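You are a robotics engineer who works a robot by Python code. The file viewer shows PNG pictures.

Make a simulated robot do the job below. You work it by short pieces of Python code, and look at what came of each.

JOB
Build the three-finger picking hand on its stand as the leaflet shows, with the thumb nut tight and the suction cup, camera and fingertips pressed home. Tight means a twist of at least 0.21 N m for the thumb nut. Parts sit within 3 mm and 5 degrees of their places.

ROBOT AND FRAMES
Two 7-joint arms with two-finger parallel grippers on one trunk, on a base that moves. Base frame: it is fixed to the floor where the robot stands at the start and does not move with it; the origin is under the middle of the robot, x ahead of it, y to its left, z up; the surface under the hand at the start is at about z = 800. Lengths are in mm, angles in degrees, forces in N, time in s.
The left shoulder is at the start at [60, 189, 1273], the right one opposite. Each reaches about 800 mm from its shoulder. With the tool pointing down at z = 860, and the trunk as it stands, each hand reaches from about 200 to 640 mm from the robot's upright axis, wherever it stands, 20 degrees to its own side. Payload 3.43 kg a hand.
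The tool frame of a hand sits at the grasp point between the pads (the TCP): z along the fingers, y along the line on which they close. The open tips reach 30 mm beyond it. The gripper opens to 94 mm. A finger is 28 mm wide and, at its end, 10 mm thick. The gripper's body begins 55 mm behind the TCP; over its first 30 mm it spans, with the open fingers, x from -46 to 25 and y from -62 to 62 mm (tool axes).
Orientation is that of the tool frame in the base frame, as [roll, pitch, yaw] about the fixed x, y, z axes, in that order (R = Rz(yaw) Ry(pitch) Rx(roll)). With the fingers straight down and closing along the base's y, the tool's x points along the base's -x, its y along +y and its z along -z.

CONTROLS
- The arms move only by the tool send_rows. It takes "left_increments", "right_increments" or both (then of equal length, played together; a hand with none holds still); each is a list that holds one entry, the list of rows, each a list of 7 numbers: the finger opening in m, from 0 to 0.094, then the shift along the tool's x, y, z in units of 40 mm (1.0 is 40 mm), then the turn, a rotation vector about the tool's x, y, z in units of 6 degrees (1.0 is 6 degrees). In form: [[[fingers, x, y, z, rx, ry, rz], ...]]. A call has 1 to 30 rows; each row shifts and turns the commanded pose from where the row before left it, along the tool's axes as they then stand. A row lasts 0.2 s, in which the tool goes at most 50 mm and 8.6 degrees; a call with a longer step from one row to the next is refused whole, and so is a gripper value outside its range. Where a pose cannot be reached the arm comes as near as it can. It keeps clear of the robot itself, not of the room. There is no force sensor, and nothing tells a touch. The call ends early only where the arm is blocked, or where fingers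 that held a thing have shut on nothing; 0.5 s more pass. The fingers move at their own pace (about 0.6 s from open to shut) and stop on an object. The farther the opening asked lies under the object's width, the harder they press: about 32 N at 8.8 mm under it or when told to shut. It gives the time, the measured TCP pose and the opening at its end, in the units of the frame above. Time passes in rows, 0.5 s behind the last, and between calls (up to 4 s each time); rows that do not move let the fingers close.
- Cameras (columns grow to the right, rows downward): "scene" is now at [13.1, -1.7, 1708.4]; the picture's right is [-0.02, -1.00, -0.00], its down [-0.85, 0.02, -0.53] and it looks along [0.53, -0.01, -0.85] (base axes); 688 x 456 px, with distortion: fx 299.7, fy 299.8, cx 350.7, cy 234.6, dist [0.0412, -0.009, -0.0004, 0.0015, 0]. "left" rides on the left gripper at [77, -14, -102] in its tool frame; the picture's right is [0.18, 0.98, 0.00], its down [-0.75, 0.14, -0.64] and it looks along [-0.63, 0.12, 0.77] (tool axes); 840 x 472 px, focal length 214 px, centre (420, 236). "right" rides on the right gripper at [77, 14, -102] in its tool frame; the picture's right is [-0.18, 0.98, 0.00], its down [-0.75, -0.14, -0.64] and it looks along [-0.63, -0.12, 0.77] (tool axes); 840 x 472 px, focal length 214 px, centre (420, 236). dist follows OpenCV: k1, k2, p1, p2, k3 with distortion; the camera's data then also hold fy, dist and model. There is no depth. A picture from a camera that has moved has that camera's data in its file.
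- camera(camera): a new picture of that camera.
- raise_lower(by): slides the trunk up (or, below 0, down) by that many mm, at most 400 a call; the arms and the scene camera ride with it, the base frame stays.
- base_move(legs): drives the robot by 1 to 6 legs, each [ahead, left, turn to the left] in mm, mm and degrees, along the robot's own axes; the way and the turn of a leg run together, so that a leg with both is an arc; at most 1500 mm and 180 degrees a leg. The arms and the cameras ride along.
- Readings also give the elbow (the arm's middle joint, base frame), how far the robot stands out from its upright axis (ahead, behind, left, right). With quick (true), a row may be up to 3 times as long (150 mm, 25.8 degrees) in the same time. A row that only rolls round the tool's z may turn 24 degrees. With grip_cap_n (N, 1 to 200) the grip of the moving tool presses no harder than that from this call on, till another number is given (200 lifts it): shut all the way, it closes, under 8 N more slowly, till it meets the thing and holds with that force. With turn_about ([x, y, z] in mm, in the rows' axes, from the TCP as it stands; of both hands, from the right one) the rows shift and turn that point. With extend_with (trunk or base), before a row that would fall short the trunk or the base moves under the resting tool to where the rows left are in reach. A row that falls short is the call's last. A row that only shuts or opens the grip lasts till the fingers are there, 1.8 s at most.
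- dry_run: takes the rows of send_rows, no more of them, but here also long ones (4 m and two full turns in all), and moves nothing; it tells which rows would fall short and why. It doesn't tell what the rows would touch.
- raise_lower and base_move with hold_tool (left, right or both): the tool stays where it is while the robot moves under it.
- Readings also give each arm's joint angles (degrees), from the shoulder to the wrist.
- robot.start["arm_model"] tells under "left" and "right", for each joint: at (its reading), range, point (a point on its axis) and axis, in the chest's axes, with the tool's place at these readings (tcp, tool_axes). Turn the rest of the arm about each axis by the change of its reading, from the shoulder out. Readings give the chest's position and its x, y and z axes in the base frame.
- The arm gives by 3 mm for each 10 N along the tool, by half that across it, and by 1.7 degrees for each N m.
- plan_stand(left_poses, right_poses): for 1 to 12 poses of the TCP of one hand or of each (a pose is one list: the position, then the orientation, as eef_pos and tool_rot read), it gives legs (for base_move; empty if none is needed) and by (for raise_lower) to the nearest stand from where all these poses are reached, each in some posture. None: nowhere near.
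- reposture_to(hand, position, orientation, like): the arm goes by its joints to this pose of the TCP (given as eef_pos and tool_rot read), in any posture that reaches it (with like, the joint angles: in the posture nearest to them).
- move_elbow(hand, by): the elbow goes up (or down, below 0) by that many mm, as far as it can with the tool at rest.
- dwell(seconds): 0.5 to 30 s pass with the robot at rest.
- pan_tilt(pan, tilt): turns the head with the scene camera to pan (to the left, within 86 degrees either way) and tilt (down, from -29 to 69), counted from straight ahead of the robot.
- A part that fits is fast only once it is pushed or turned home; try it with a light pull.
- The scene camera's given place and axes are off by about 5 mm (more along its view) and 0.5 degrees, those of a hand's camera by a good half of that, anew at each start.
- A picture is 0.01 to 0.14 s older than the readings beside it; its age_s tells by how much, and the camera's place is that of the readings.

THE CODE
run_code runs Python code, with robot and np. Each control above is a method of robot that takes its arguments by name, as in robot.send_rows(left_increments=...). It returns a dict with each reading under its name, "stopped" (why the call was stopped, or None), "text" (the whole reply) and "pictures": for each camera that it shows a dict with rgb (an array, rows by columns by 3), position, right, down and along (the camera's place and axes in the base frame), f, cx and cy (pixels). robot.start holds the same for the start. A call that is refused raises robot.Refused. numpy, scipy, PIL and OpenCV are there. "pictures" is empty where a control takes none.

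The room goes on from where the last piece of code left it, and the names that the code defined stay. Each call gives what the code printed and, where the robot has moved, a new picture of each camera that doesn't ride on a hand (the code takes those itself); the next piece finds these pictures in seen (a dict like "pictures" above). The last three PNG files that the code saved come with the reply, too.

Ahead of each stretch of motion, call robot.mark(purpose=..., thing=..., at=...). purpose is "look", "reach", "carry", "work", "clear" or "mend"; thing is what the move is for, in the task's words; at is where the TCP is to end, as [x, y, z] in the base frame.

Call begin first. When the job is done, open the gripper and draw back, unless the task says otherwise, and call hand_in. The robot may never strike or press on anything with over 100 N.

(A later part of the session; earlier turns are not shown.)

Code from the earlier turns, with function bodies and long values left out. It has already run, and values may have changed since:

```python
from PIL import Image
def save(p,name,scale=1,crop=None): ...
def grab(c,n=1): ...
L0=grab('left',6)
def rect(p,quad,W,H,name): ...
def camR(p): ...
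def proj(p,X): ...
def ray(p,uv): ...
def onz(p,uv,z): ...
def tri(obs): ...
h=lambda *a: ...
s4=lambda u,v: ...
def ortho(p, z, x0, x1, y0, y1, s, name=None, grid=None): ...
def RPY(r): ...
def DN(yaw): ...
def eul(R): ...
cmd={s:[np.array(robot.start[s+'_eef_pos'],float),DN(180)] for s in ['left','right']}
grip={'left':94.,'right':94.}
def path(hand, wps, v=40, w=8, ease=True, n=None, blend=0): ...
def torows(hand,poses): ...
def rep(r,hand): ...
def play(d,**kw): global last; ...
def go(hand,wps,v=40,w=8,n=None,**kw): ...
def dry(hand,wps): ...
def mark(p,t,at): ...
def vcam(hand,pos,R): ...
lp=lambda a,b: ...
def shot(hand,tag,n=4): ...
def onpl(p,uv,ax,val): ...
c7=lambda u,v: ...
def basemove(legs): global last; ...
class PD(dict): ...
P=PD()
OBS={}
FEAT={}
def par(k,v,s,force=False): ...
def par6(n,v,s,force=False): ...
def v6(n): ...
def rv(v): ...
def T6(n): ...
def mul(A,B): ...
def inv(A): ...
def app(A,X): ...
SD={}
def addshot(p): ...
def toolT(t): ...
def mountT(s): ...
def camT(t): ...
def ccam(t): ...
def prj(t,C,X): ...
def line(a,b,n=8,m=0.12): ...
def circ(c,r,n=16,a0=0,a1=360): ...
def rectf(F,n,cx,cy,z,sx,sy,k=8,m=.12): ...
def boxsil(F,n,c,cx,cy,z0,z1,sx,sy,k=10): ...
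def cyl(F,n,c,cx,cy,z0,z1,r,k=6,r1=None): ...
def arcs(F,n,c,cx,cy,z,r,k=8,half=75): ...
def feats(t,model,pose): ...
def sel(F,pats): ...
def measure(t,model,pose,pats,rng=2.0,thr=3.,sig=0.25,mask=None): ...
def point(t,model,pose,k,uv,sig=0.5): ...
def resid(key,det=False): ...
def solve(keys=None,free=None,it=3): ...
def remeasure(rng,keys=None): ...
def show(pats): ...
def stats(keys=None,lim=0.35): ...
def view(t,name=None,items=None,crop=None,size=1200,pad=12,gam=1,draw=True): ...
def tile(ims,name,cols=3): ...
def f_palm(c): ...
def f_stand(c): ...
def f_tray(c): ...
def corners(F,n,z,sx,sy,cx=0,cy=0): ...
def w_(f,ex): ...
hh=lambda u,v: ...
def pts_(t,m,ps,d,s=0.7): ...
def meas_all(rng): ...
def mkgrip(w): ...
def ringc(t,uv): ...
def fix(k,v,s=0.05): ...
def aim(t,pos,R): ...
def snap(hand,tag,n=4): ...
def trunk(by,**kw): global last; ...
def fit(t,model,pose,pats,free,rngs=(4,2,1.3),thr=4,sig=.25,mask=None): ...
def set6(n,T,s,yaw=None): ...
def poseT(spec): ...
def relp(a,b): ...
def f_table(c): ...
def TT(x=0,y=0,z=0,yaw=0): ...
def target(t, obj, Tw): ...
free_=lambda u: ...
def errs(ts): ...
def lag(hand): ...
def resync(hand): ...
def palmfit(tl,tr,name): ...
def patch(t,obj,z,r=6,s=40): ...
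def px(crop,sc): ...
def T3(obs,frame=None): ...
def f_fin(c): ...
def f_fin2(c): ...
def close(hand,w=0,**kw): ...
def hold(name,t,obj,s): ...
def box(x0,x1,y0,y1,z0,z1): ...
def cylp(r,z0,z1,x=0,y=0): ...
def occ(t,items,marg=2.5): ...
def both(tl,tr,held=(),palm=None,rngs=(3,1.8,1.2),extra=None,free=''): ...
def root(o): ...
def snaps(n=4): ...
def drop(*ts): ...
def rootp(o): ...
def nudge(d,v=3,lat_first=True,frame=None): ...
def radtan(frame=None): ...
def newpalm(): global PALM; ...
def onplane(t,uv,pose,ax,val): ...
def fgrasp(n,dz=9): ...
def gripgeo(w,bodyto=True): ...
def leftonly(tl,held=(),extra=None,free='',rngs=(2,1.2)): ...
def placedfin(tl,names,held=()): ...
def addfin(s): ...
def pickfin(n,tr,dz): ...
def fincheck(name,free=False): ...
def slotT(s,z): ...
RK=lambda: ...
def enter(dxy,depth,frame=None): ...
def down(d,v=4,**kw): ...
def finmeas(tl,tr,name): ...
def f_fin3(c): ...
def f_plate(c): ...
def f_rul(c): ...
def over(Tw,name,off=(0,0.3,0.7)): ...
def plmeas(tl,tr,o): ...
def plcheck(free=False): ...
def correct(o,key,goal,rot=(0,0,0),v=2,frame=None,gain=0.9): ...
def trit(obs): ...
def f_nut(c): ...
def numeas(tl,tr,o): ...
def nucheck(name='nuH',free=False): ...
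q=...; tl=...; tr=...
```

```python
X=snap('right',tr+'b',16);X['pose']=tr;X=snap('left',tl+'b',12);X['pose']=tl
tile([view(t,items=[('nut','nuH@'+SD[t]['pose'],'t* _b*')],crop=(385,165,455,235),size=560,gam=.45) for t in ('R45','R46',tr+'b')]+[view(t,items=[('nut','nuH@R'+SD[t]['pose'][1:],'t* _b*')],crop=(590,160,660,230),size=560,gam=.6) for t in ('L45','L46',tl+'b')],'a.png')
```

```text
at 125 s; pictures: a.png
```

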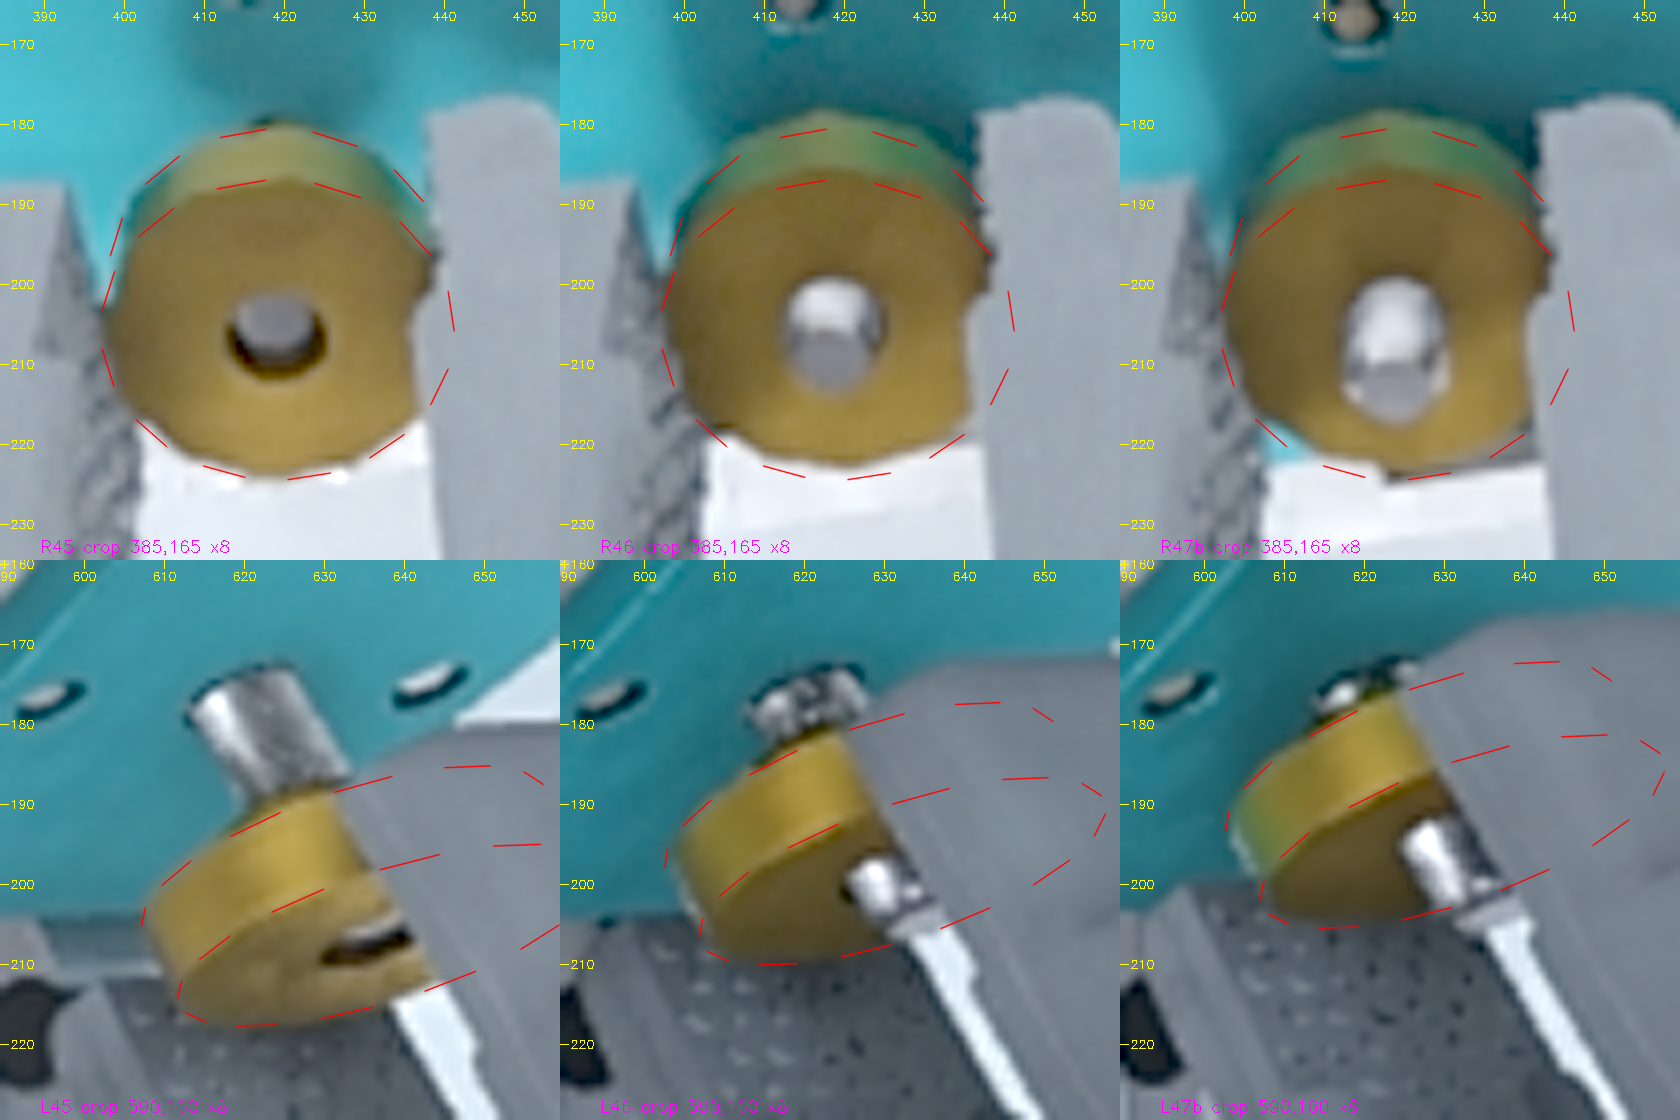

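```python
drop('L46','R46',tl,tr)
set6('nuH2',T6('nuH'),[1.2,.3,1.2,.7,1.5,8]);P['nuH2.x']+=1.1;P['nuH2.rz']+=3
def numeas(tl,tr,o):
    def f(rg):
        gr=[('tool@'+tr,gripgeo(SD[tr]['w']))];zt=poseT(o)[0][2]-P['stand.z'];po=[('stand',[cylp(3.8,zt,124.5)])] if zt<124 else []
        FING=[('fT','finP'),('fA','finP'),('fB','finP')]
        measure(tl,'nut',o,'t* _b*',rg,3,.3,occ(tl,[('fT','finP')]+[('tool@'+tr,[g for g in gripgeo(SD[tr]['w'],False) if np.linalg.norm(app(toolT(tr),g.mean(0))[:2]-camT(tl)[0][:2])<np.linalg.norm(poseT(o)[0][:2]-camT(tl)[0][:2])+3])]+po,1.5))
        measure(tr,'nut',o,'t* _b*',rg,1.5,.3,occ(tr,FING+po,1))
        measure(tr,'plate','plate','top? hF hB',rg,3,.3,occ(tr,FING+[(o,'nut'),('stand','post')]))
        measure(tl,'plate','plate','topB topR _botF _botL',rg,4,.3,occ(tl,[('fT','finP'),(o,'nut'),('stand','post')]+gr))
    return f
o='nuH2@'+tr;both(tl,tr,[(o,'nut')],extra=numeas(tl,tr,o),free='nuH2.*',rngs=(3,2.5,1.5,1.2));relp(o,'stand');show('nuH2.*')
tile([view(tr,crop=(385,165,455,235),size=700,gam=.45),view(tl,crop=(590,160,660,230),size=700,gam=.6)],'a.png')
```

```text
L47/palm 0.30 L47/stand 0.09 L47/table 0.20 R47/palm 0.32 R47/stand 0.14 R47/tray 0.07 L47/nut 0.29 R47/nut 0.19 R47/plate 0.29 L47/plate 0.38
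palm_7 in stand [-0.32  0.29 88.96  0.05  0.05 -0.21] +- [0.07 0.08 0.07 0.03 0.03 0.07]
R47 [-0.05  0.51  0.63  0.14  0.05  0.01] fit-read [-0.06  0.45  0.77] fit-cmd [ 0.47 -0.61  3.15] [ 0.16  0.1  -0.04]
nuH2@R47 in stand [  0.45   0.01 115.88  -0.18   0.42 159.33] +- [0.07 0.09 0.1  0.44 0.38 1.26]
nuH2.x=0.14(0.08)  nuH2.y=0.01(0.07)  nuH2.z=-24.27(0.15)  nuH2.rx=-0.17(0.42)  nuH2.ry=-0.26(0.39)  nuH2.rz=159.36(1.26)
at 125 s; pictures: a.png
```

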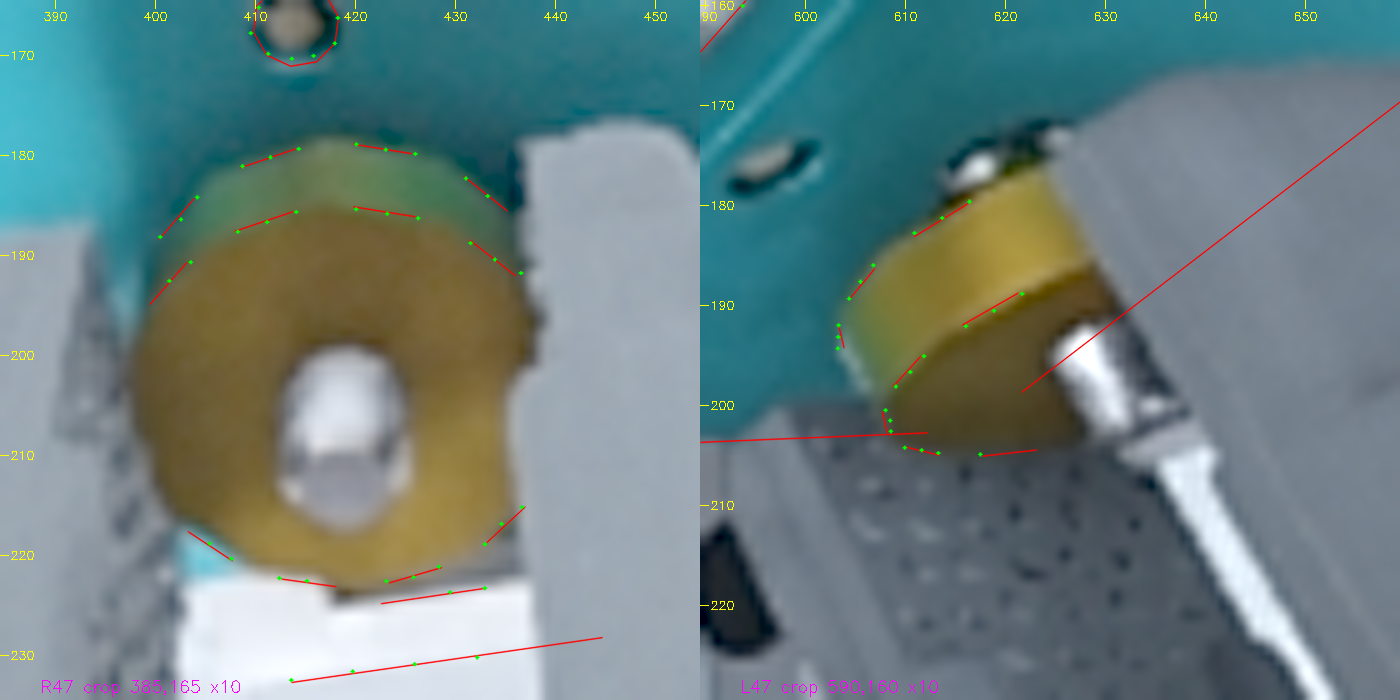

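```python
def rollposes(deg,step=22,g=None,start=None):
    p,R=start or cmd['right'];n=int(np.ceil(abs(deg)/step+(1 if abs(deg)>step else 0)));s=np.ones(n)
    if n>2: s[0]=s[-1]=.5
    a=np.cumsum(s)/s.sum()*deg
    return [(p,R@rv([0,0,x]),grip['right'] if g is None else g) for x in a]
def yaw(): return eul(cmd['right'][1])[2]%360
mark('work','thumb nut',cmd['right'][0])
r=play({'right':rollposes(180)});print(r['right_joint angles'])
tl,tr,q=nucheck('nuH2')
tile([view(tr,crop=(350,130,490,270),size=700,gam=.55),view(tl,crop=(570,140,710,280),size=700,gam=.6)],'a.png')
```

```text
right t 127.3 pos [438.2 206.5 945.2] rot [180.0, 0.3, -176.5] w 27.3 | read-cmd [-0.17 -0.06  1.88] [-0.03  0.    0.1 ] stopped None
[-36.3, 54.3, 24.1, 71.8, -0.4, 29.5, 33.3]
L48/palm 0.33 L48/stand 0.07 L48/table 0.21 R48/palm 0.42 R48/stand 0.19 R48/tray 0.10 L48/nut 0.42 R48/nut 0.27 R48/plate 0.51 L48/plate 0.32
palm_7 in stand [-0.13  0.34 88.91  0.07  0.05 -0.11] +- [0.06 0.07 0.07 0.03 0.03 0.06]
R48 [-0.21 -0.26  0.92  0.02 -0.11  0.26] fit-read [ 0.29 -0.37  0.7 ] fit-cmd [ 0.12 -0.42  2.58] [-0.04 -0.13  0.36]
nuH2@R48 in stand [ -0.08   0.09 115.31   0.19  -0.08 -20.27] +- [0.07 0.06 0.09 0.03 0.04 0.02]
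bottom in stand [ -0.06   0.12 106.51]
at 127 s; pictures: scene, a.png
```

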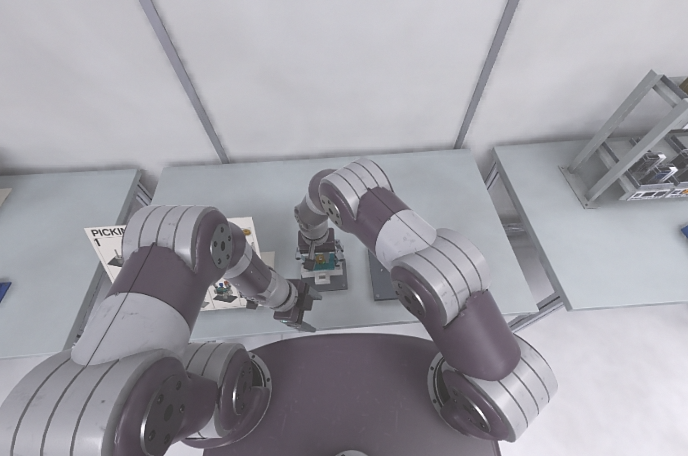

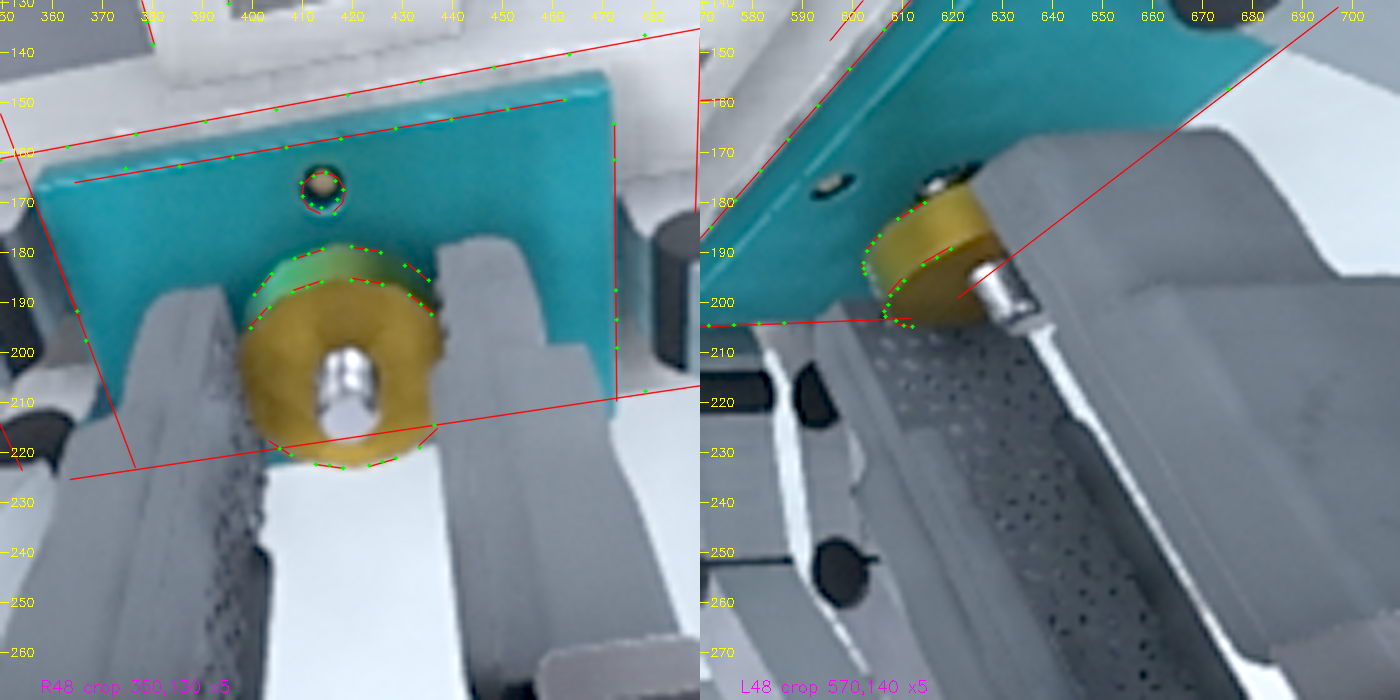

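```python
def f_peg(c):
    F={};r=P['pg.r'];h_=P['pg.h'];cyl(F,'s',c,0,0,2,h_-2,r,5);arcs(F,'t',c,0,0,h_,r-P['pg.c'],6,60);F['_tN']=F.pop('tN');arcs(F,'_b',c,0,0,0,r,6,60);rectf(F,'_top',0,0,0,16,14,4,.15);return F
FEAT['peg']=f_peg;par('pg.r',3.4,.5);par('pg.h',10,2);par('pg.c',.8,.3)
for s in 'ABT': set6('pg'+s,(app(T6('f'+s),[P['fi.tx'],0,P['fi.tz']]),T6('stand')[1]),[.5,.5,.5,.2,.2,.3])
tile([view('L42',items=[('peg','pgT','* _*')],crop=(750,210,840,275),size=900),view('L42',items=[('peg','pgA','* _*'),('peg','pgB','* _*')],crop=(570,265,660,315),size=900),view('R43',items=[('peg','pgB','* _*')],crop=(495,180,565,240),size=700),view('R37',items=[('peg','pgT','* _*')],crop=(345,105,425,175),size=700)],'a.png',2)
for uv in [(541,590),(1132,519)]: print(onplane('R1',hh(*uv),'tool@R1',2,-54.5))
show('pgT.*');print(P['stand.z'])
```

```text
[ 22.68 -48.07 -54.5 ]
[ 22.18  48.06 -54.5 ]
pgT.x=435.59(-1.00)  pgT.y=258.73(-1.00)  pgT.z=985.92(-1.00)  pgT.rx=0.01(-1.00)  pgT.ry=-0.02(-1.00)  pgT.rz=3.39(-1.00)
806.3157093922008
at 127 s; pictures: a.png
```

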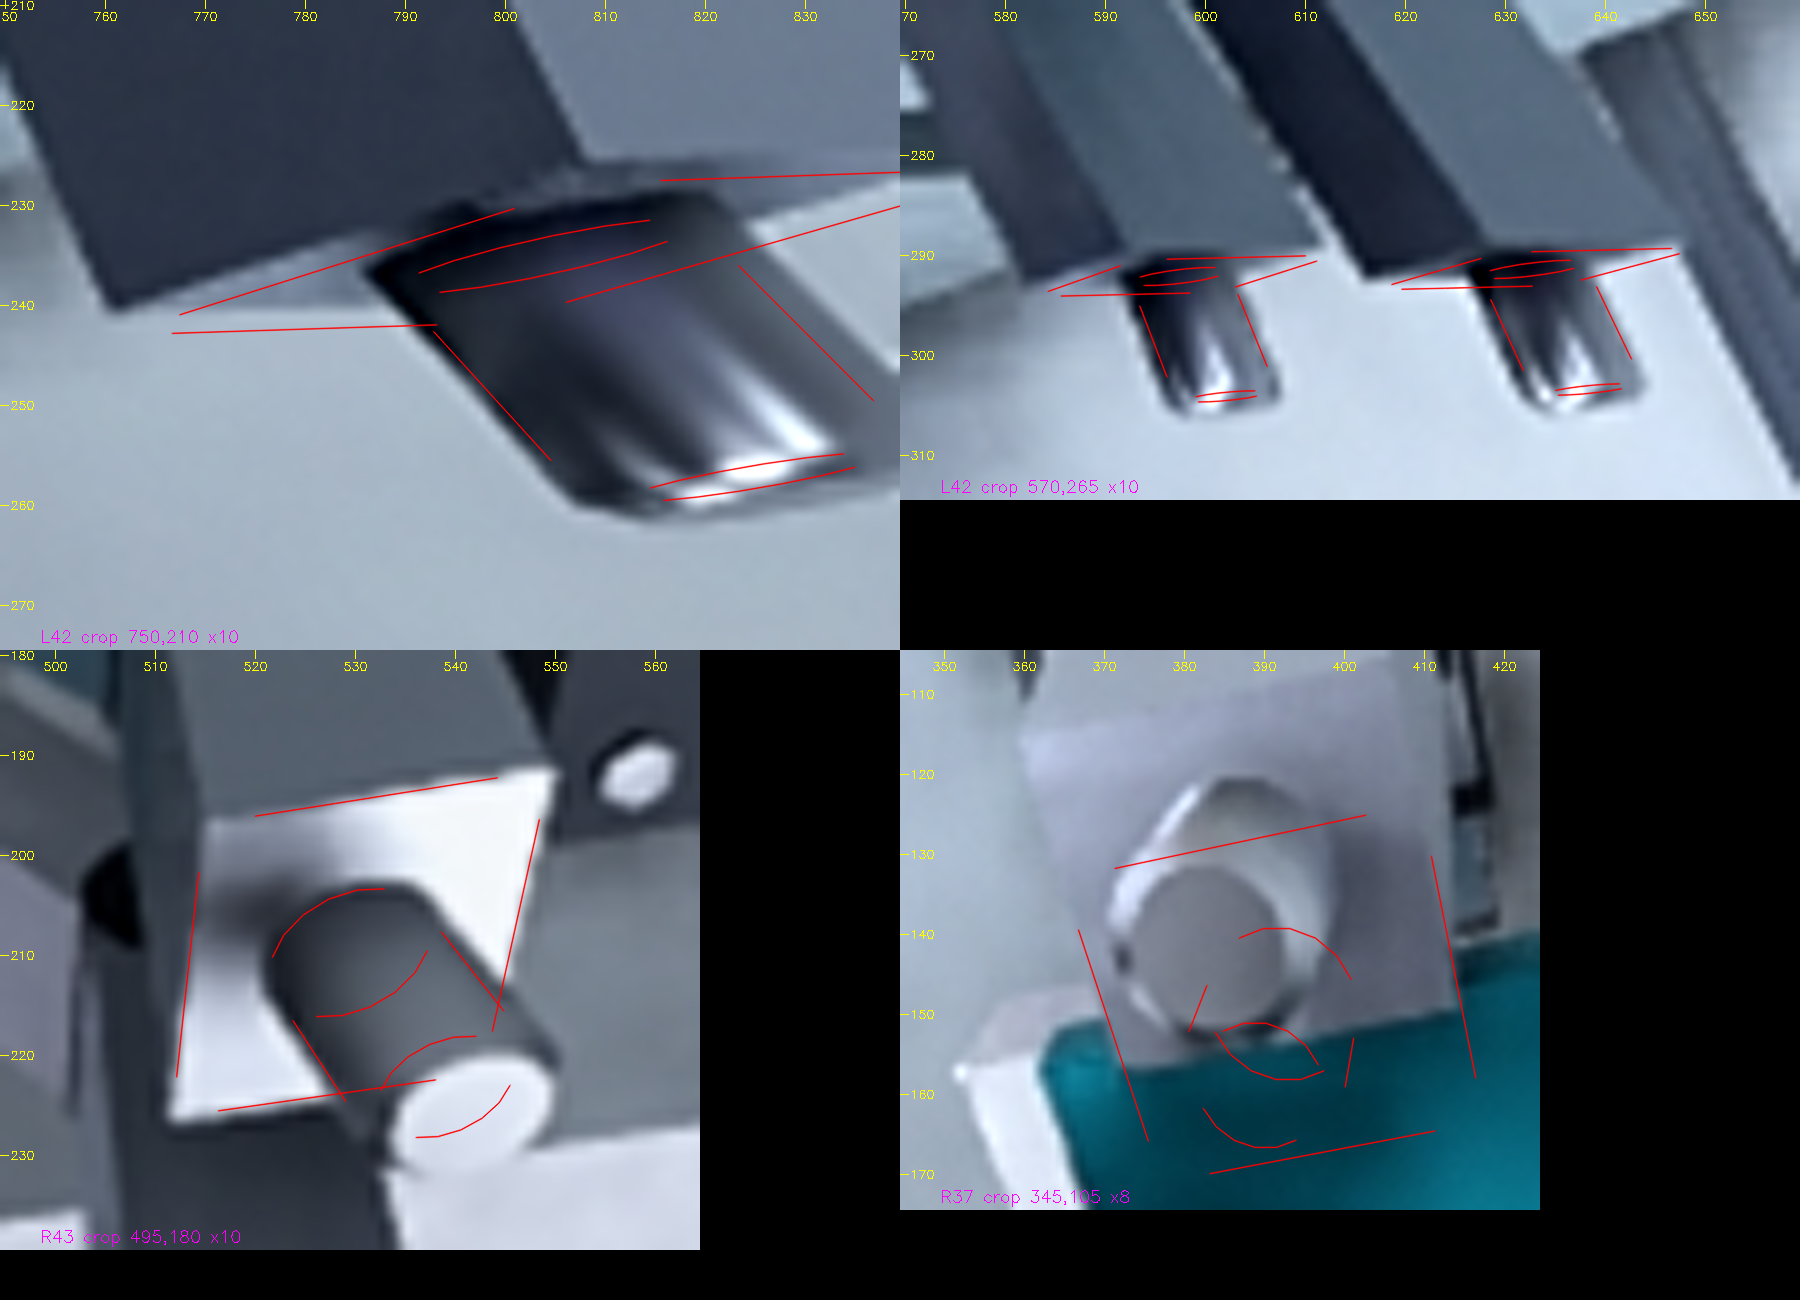

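```python
P['pg.r']=4;P['pg.h']=11.7
for s in 'ABT': P['pg%s.z'%s]-=.6
for rg in (2.5,1.5):
    for s in 'ABT': measure('L42','peg','pg'+s,'* _topF _topR',rg*(2 if s=='T' else 1),3,.4)
    measure('R43','peg','pgB','* _tN _topB _topL',rg*1.3,3,.4)
    solve([k for k in OBS if k[1]=='peg'],'pg.* pg?.*')
show('pg.*')
for s in 'ABT': print(s,app(mul(inv(T6('stand')),T6('pg'+s)),[0,0,P['pg.h']]))
drop(tl,tr)
mark('work','thumb nut',cmd['right'][0])
ps=rollposes(135);e=(ps[-1][0]+[0,0,1.0],ps[-1][1]);ps+=[(e[0],e[1],0),(e[0],e[1],38)];ps+=rollposes(-335,23.5,38,e)
r=play({'right':ps});print(r['right_joint angles'],len(ps))
def nutfree(name):
    tl,tr=snaps();set6(name,mul(T6('stand'),TT(0,0,NZ,NY)),[.3,.3,1.5,.3,.3,15])
    both(tl,tr,[(name,'nut')],extra=numeas(tl,tr,name),free=name+'.*',rngs=(3,2.5,1.5,1.2,1.2));v=relp(name,'stand');print('TCP in stand',app(inv(T6('stand')),toolT(tr)[0]));return tl,tr,v
NZ=114.8;NY=-20-135
tl,tr,v=nutfree('nutA')
tile([view(tr,crop=(350,130,490,270),size=700,gam=.55),view(tl,crop=(570,140,840,320),size=900,gam=.6)],'a.png')
```

```text
pg.r=3.95(0.03)  pg.h=11.81(0.09)  pg.c=1.00(0.07)
A [-14.85 -52.81 190.2 ]
B [ 14.86 -53.74 190.74]
T [  0.21  52.99 190.46]
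right t 133.0 pos [438.  206.1 943.5] rot [180.0, 0.1, 23.6] w 38.1 | read-cmd [-0.37 -0.46 -0.82] [-0.09  0.39  0.2 ] stopped None
[-36.3, 53.8, 25.8, 70.0, -0.1, 30.4, -167.0] 26
L49/palm 0.34 L49/stand 0.09 L49/table 0.26 R49/palm 0.33 R49/stand 0.17 R49/tray 0.16 L49/nut 0.37 R49/nut 0.24 R49/plate 0.36 L49/plate 0.33
palm_7 in stand [-0.34  0.35 88.91  0.08  0.05 -0.2 ] +- [0.07 0.07 0.07 0.03 0.03 0.07]
R49 [ 0.01  0.52  1.17  0.08  0.07 -0.31] fit-read [0.7  0.11 1.  ] fit-cmd [ 0.33 -0.35  0.18] [-0.1   0.49 -0.1 ]
nutA in stand [   0.4     0.05  114.86   -0.05   -0.02 -155.99] +- [0.07 0.08 0.09 0.24 0.24 1.03]
TCP in stand [  0.1    0.18 138.18]
at 133 s; pictures: scene, a.png
```

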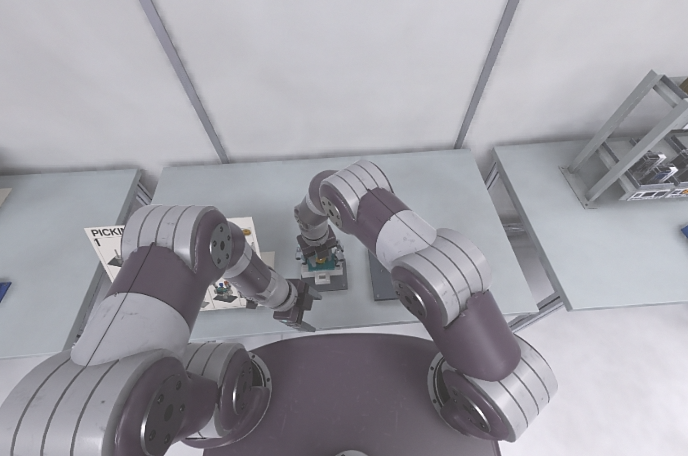

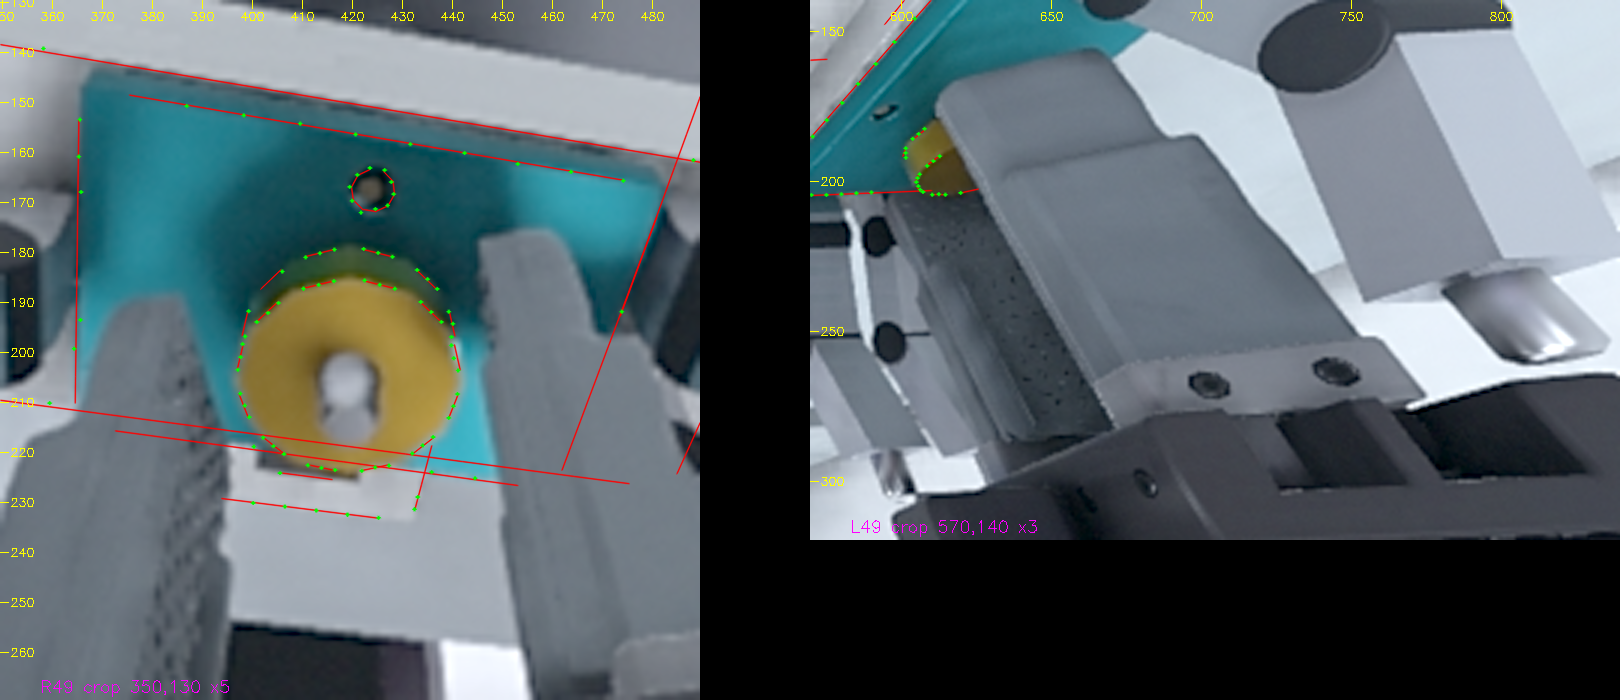

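```python
def stroke(deg=335,back=None,g=22,opn=37,dz=0):
    p,R=cmd['right'];ps=[(p,R,g)]+rollposes(deg,23.9,g);e=(ps[-1][0]+[0,0,dz],ps[-1][1]);ps+=[(ps[-1][0],e[1],opn)]
    b=deg if back is None else back
    if len(ps)+int(np.ceil(b/23.9+1))>30:
        play({'right':ps});ps=[]
    if dz: ps+=[(e[0],e[1],opn)]
    if b: ps+=rollposes(-b,23.9,opn,e)
    if ps: play({'right':ps})
for i in range(3):
    drop(tl,tr);z0=v[2];stroke();NZ=v[2]-1.16;NY=v[5]-335
    tl,tr,v=nutfree('nutA')
    if not 0.7<z0-v[2]<1.7: break
tile([view(tr,crop=(350,130,490,270),size=700,gam=.55),view(tl,crop=(570,140,840,320),size=900,gam=.6)],'a.png')
```

```text
right t 137.1 pos [438.1 206.5 944. ] rot [-179.7, -0.3, 48.1] w 37.0 | read-cmd [-0.27 -0.06 -0.32] [ 0.37  0.32 -0.3 ] stopped None
right t 140.7 pos [438.5 205.9 943.8] rot [179.9, 0.2, 23.5] w 37.0 | read-cmd [ 0.13 -0.66 -0.52] [-0.22  0.44  0.1 ] stopped None
L50/palm 0.37 L50/stand 0.09 L50/table 0.24 R50/palm 0.34 R50/stand 0.17 R50/tray 0.14 L50/nut 0.34 R50/nut 0.22 R50/plate 0.49 L50/plate 0.37
palm_7 in stand [-0.3   0.45 88.93  0.08  0.05 -0.16] +- [0.07 0.07 0.07 0.03 0.03 0.07]
R50 [ 0.13  0.43  0.46  0.11  0.02 -0.24] fit-read [0.73 0.4  1.05] fit-cmd [ 0.86 -0.26  0.54] [-0.13  0.47 -0.15]
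nutA in stand [   0.4     0.19  113.76   -0.07   -0.01 -129.23] +- [0.07 0.08 0.09 0.24 0.25 1.06]
TCP in stand [  0.64   0.24 138.54]
right t 144.8 pos [439.6 206.4 944.6] rot [179.8, 0.0, 48.3] w 37.0 | read-cmd [ 1.23 -0.16  0.28] [-0.18  0.15 -0.1 ] stopped None
right t 148.4 pos [437.7 206.5 944.4] rot [-179.8, 0.0, 23.3] w 37.0 | read-cmd [-0.67 -0.06  0.08] [ 0.13  0.38 -0.1 ] stopped None
L51/palm 0.34 L51/stand 0.07 L51/table 0.26 R51/palm 0.29 R51/stand 0.17 R51/tray 0.16 L51/nut 0.22 R51/nut 0.18 R51/plate 0.49 L51/plate 0.22
palm_7 in stand [-0.25  0.36 88.9   0.07  0.05 -0.14] +- [0.07 0.07 0.07 0.03 0.03 0.06]
R51 [-0.31  0.03  0.08  0.11  0.07 -0.1 ] fit-read [ 0.73 -1.   -0.16] fit-cmd [ 0.06 -1.06 -0.08] [ 0.21  0.43 -0.17]
nutA in stand [   0.45    0.09  112.54    0.09    0.17 -104.15] +- [0.07 0.07 0.09 0.24 0.26 1.07]
TCP in stand [ -0.21  -0.51 137.92]
right t 152.5 pos [437.  206.9 944.1] rot [-180.0, -0.1, 48.3] w 37.4 | read-cmd [-1.37  0.34 -0.22] [ 0.02  0.23 -0.1 ] stopped None
right t 156.3 pos [439.2 206.7 944.2] rot [179.8, -0.2, 23.3] w 37.4 | read-cmd [ 0.83  0.14 -0.12] [-0.15  0.04 -0.1 ] stopped None
L52/palm 0.36 L52/stand 0.09 L52/table 0.24 R52/palm 0.23 R52/stand 0.12 R52/tray 0.16 L52/nut 0.38 R52/nut 0.22 R52/plate 0.32 L52/plate 0.36
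palm_7 in stand [-0.28  0.38 88.9   0.08  0.05 -0.19] +- [0.07 0.07 0.07 0.03 0.03 0.06]
R52 [-0.08 -0.59  0.06  0.09  0.01  0.02] fit-read [-0.49 -0.61 -0.31] fit-cmd [ 0.34 -0.47 -0.42] [-0.09 -0.01 -0.13]
nutA in stand [  0.43   0.05 111.43  -0.23  -0.05 -89.49] +- [0.07 0.08 0.09 0.24 0.25 0.93]
TCP in stand [  0.1    0.06 137.58]
at 156 s; pictures: scene, a.png
```

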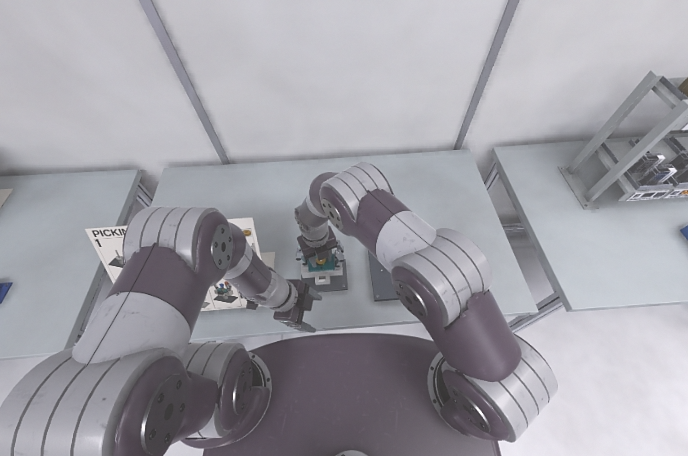

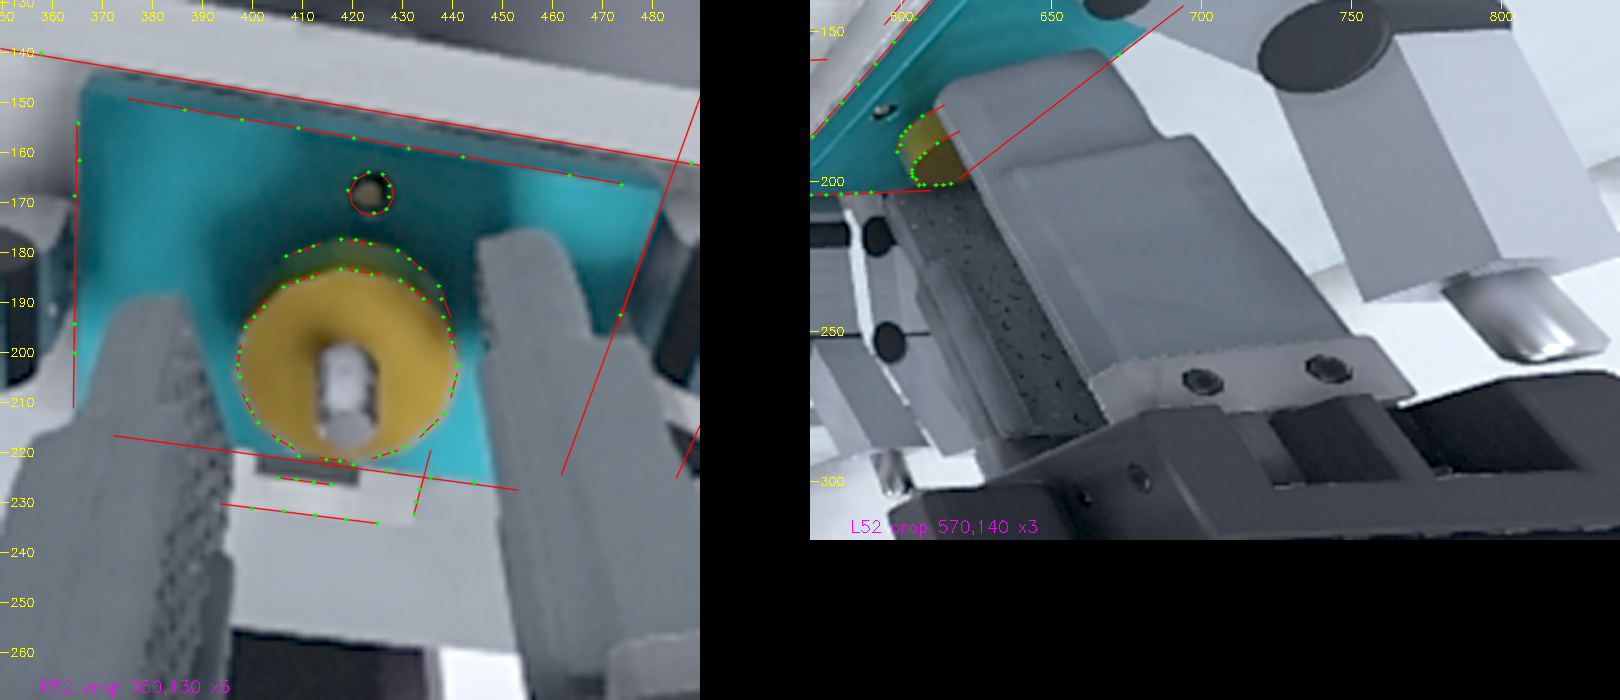

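```python
drop(tl,tr);z0=v[2];stroke();NZ=v[2]-1.16;NY=v[5]-335
tl,tr,v=nutfree('nutA')
tz=app(inv(T6('stand')),toolT(tr)[0])[2]-30
if 0.7<z0-v[2]<1.7 and v[2]-tz>1.9:
    drop(tl,tr);z0=v[2];stroke(back=85,g=23);NZ=v[2]-1.16;NY=v[5]-335
    tl,tr,v=nutfree('nutA')
print(yaw())
tile([view(tr,crop=(200,100,640,300),size=900,gam=.55),view(tl,crop=(570,140,840,320),size=900,gam=.6)],'a.png',1)
```

```text
right t 160.7 pos [438.7 207.2 945. ] rot [179.9, 0.0, 48.5] w 36.9 | read-cmd [0.33 0.64 0.68] [-0.12  0.23  0.1 ] stopped None
right t 164.5 pos [438.6 207.  945. ] rot [-179.9, 0.2, 23.7] w 36.9 | read-cmd [0.23 0.44 0.68] [-0.04  0.52  0.3 ] stopped None
L53/palm 0.38 L53/stand 0.08 L53/table 0.27 R53/palm 0.29 R53/stand 0.12 R53/tray 0.18 L53/nut 0.37 R53/nut 0.25 R53/plate 0.33 L53/plate 0.25
palm_7 in stand [-0.31  0.33 88.94  0.08  0.05 -0.18] +- [0.07 0.07 0.07 0.03 0.03 0.07]
R53 [ 0.11  0.34  0.15  0.04  0.04 -0.12] fit-read [ 0.27 -0.82 -0.51] fit-cmd [ 0.5  -0.38  0.17] [-0.02  0.51  0.13]
nutA in stand [  0.41  -0.03 110.97   0.11   0.02 -53.39] +- [0.07 0.08 0.09 0.25 0.25 1.09]
TCP in stand [  0.27   0.14 138.17]
23.400188708551045
at 164 s; pictures: scene, a.png
```

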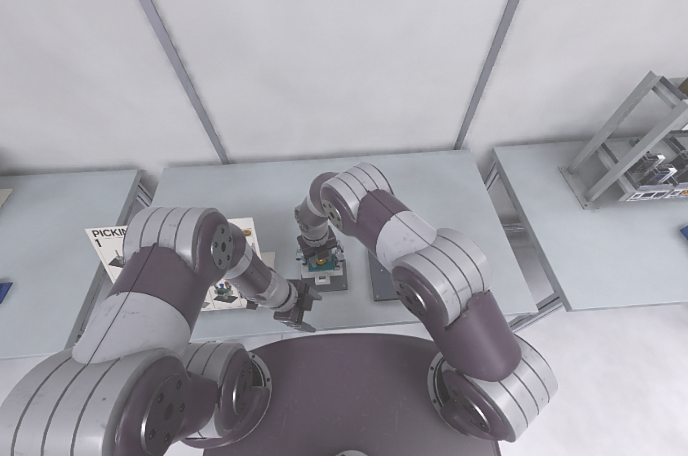

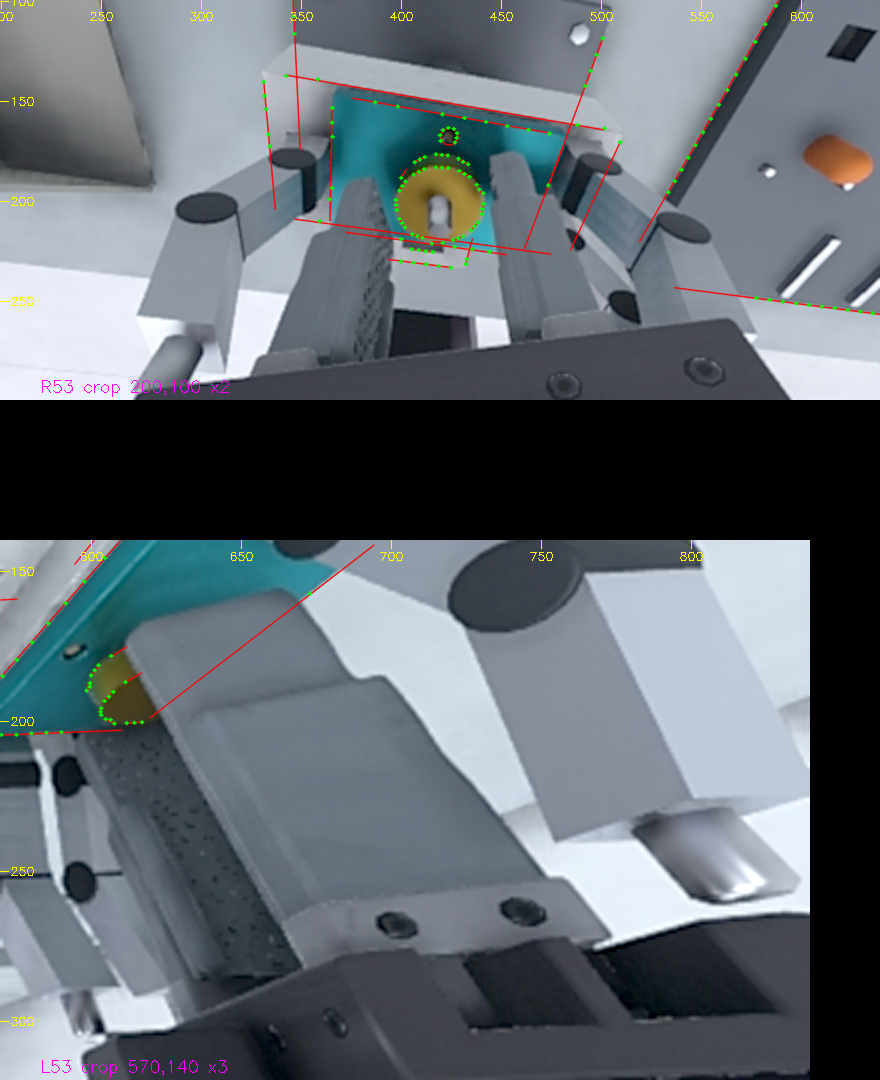

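```python
def shorts(n,deg=85,g=20,opn=36,dz=0,**kw):
    ps=[];p,R=cmd['right']
    for i in range(n):
        ps+=[(p,R,g)]+[(p,R@rv([0,0,deg*k/4]),g) for k in(1,2,3,4)]
        if i==n-1: p=p+[0,0,dz]
        ps+=[(p,R@rv([0,0,deg*k/4]),opn) for k in(4,3,2,1,0)]
    return play({'right':ps},**kw)
drop(tl,tr)
ps=rollposes(383.4-315.7,23.5);pz=cmd['right'][0]+[0,0,-4.0];Rw=rv([0.05,-.25,0])@DN(315.7)
mark('work','thumb nut',pz)
ps+=[(pz+[0,0,2],Rw,37),(pz,Rw,37)];play({'right':ps})
z0=v[2];shorts(3,dz=-.88);NZ=v[2]-.88;NY=v[5]-255
tl,tr,v=nutfree('nutA')
tile([view(tr,crop=(200,100,640,300),size=900,gam=.55),view(tl,crop=(570,140,840,320),size=900,gam=.6)],'a.png',2)
```

```text
right t 166.1 pos [438.8 208.7 940.3] rot [-179.9, -0.2, -44.5] w 36.9 | read-cmd [ 0.43  2.14 -0.02] [-0.12  0.04 -0.2 ] stopped None
right t 174.6 pos [438.8 205.5 938.9] rot [-179.9, 0.0, -43.8] w 35.9 | read-cmd [ 0.43 -1.06 -0.54] [0.02 0.18 0.5 ] stopped None
L54/palm 0.36 L54/stand 0.10 L54/table 0.22 R54/palm 0.85 R54/stand 0.19 R54/tray 0.31 L54/nut 0.24 R54/nut 0.19 R54/plate 0.35 L54/plate 0.21
palm_7 in stand [-0.41  0.24 88.94  0.07  0.06 -0.38] +- [0.08 0.1  0.08 0.03 0.03 0.07]
R54 [ 0.12  0.64  0.31  0.03  0.   -0.09] fit-read [ 0.15  0.19 -0.07] fit-cmd [ 0.58 -0.86 -0.6 ] [0.1  0.13 0.36]
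nutA in stand [  0.3    0.25 110.89   0.12   0.19  63.61] +- [0.07 0.08 0.07 0.19 0.21 0.87]
TCP in stand [  0.32  -0.35 132.52]
at 175 s; pictures: scene, a.png
```

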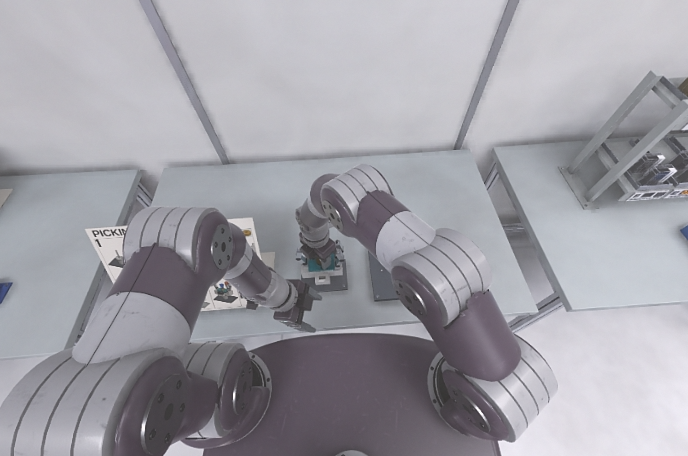

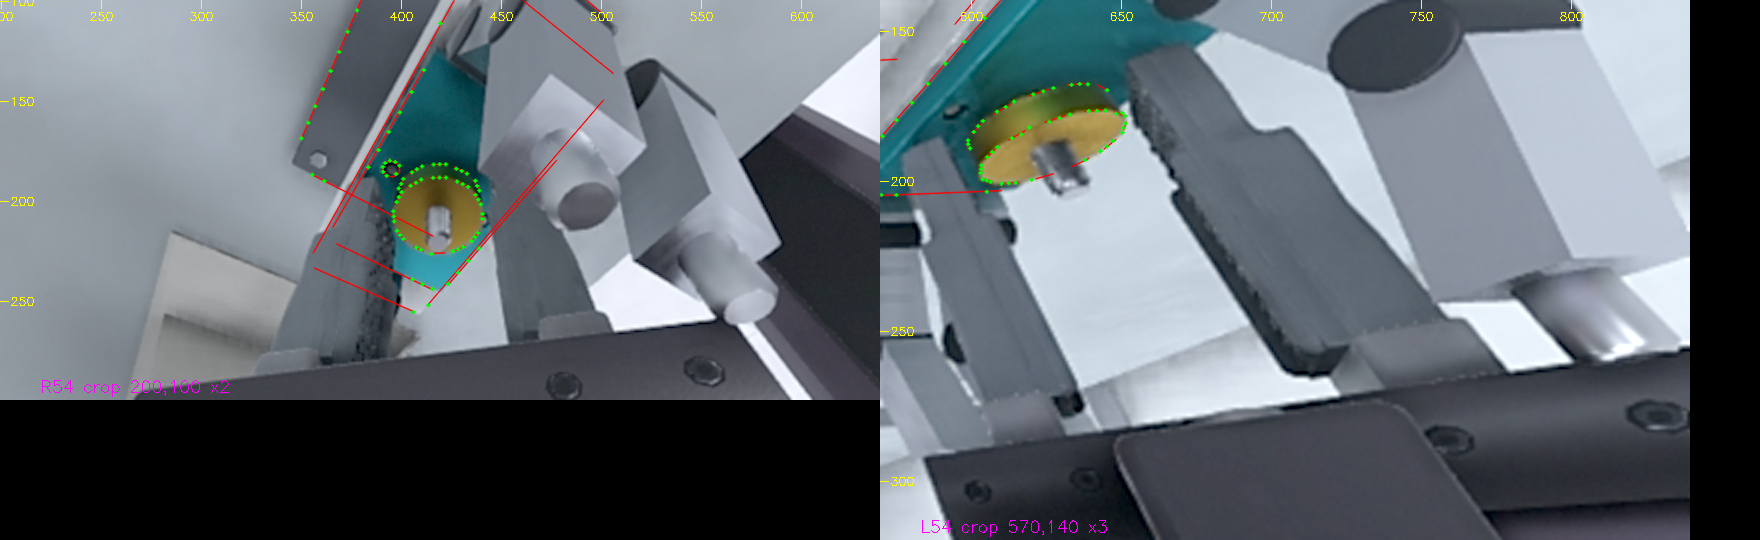

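```python
X=snap('left',tl+'b',16);X['pose']=tl
tile([view(tl+'b',items=[],crop=(585,155,665,215),size=800,gam=.55),view('L46',items=[],crop=(595,160,655,215),size=660,gam=.55),view('L47b',items=[],crop=(595,160,655,215),size=660,gam=.55),view('L43',items=[],crop=(600,180,660,235),size=660,gam=.55)],'a.png',2)
rect(L0,[[768,304],[553,289],[529.5,143],[704,168]],3200,2200,'full.png');Image.open('full.png').crop((2500,200,3200,1250)).save('b.png')
S=grab('scene',8);save(S,'c.png',14,(285,225,365,295))
print('nut top over tray',P['nut0.z']-P['tray.z'])
print(T3([('R31',(100+1095/3-.33,371/3-.33)),('R42',(100+273/2-.25,384/2-.25)),('R36',(100+578/2-.25,517/2-.25))]))
```

```text
nut top over tray 13.919445744871382
(array([477.93, -80.71, 860.12]), [array([-32.2, -21. ]), array([12.5, 21.9]), array([17.3,  8.9])])
at 175 s; pictures: a.png, b.png, c.png
```

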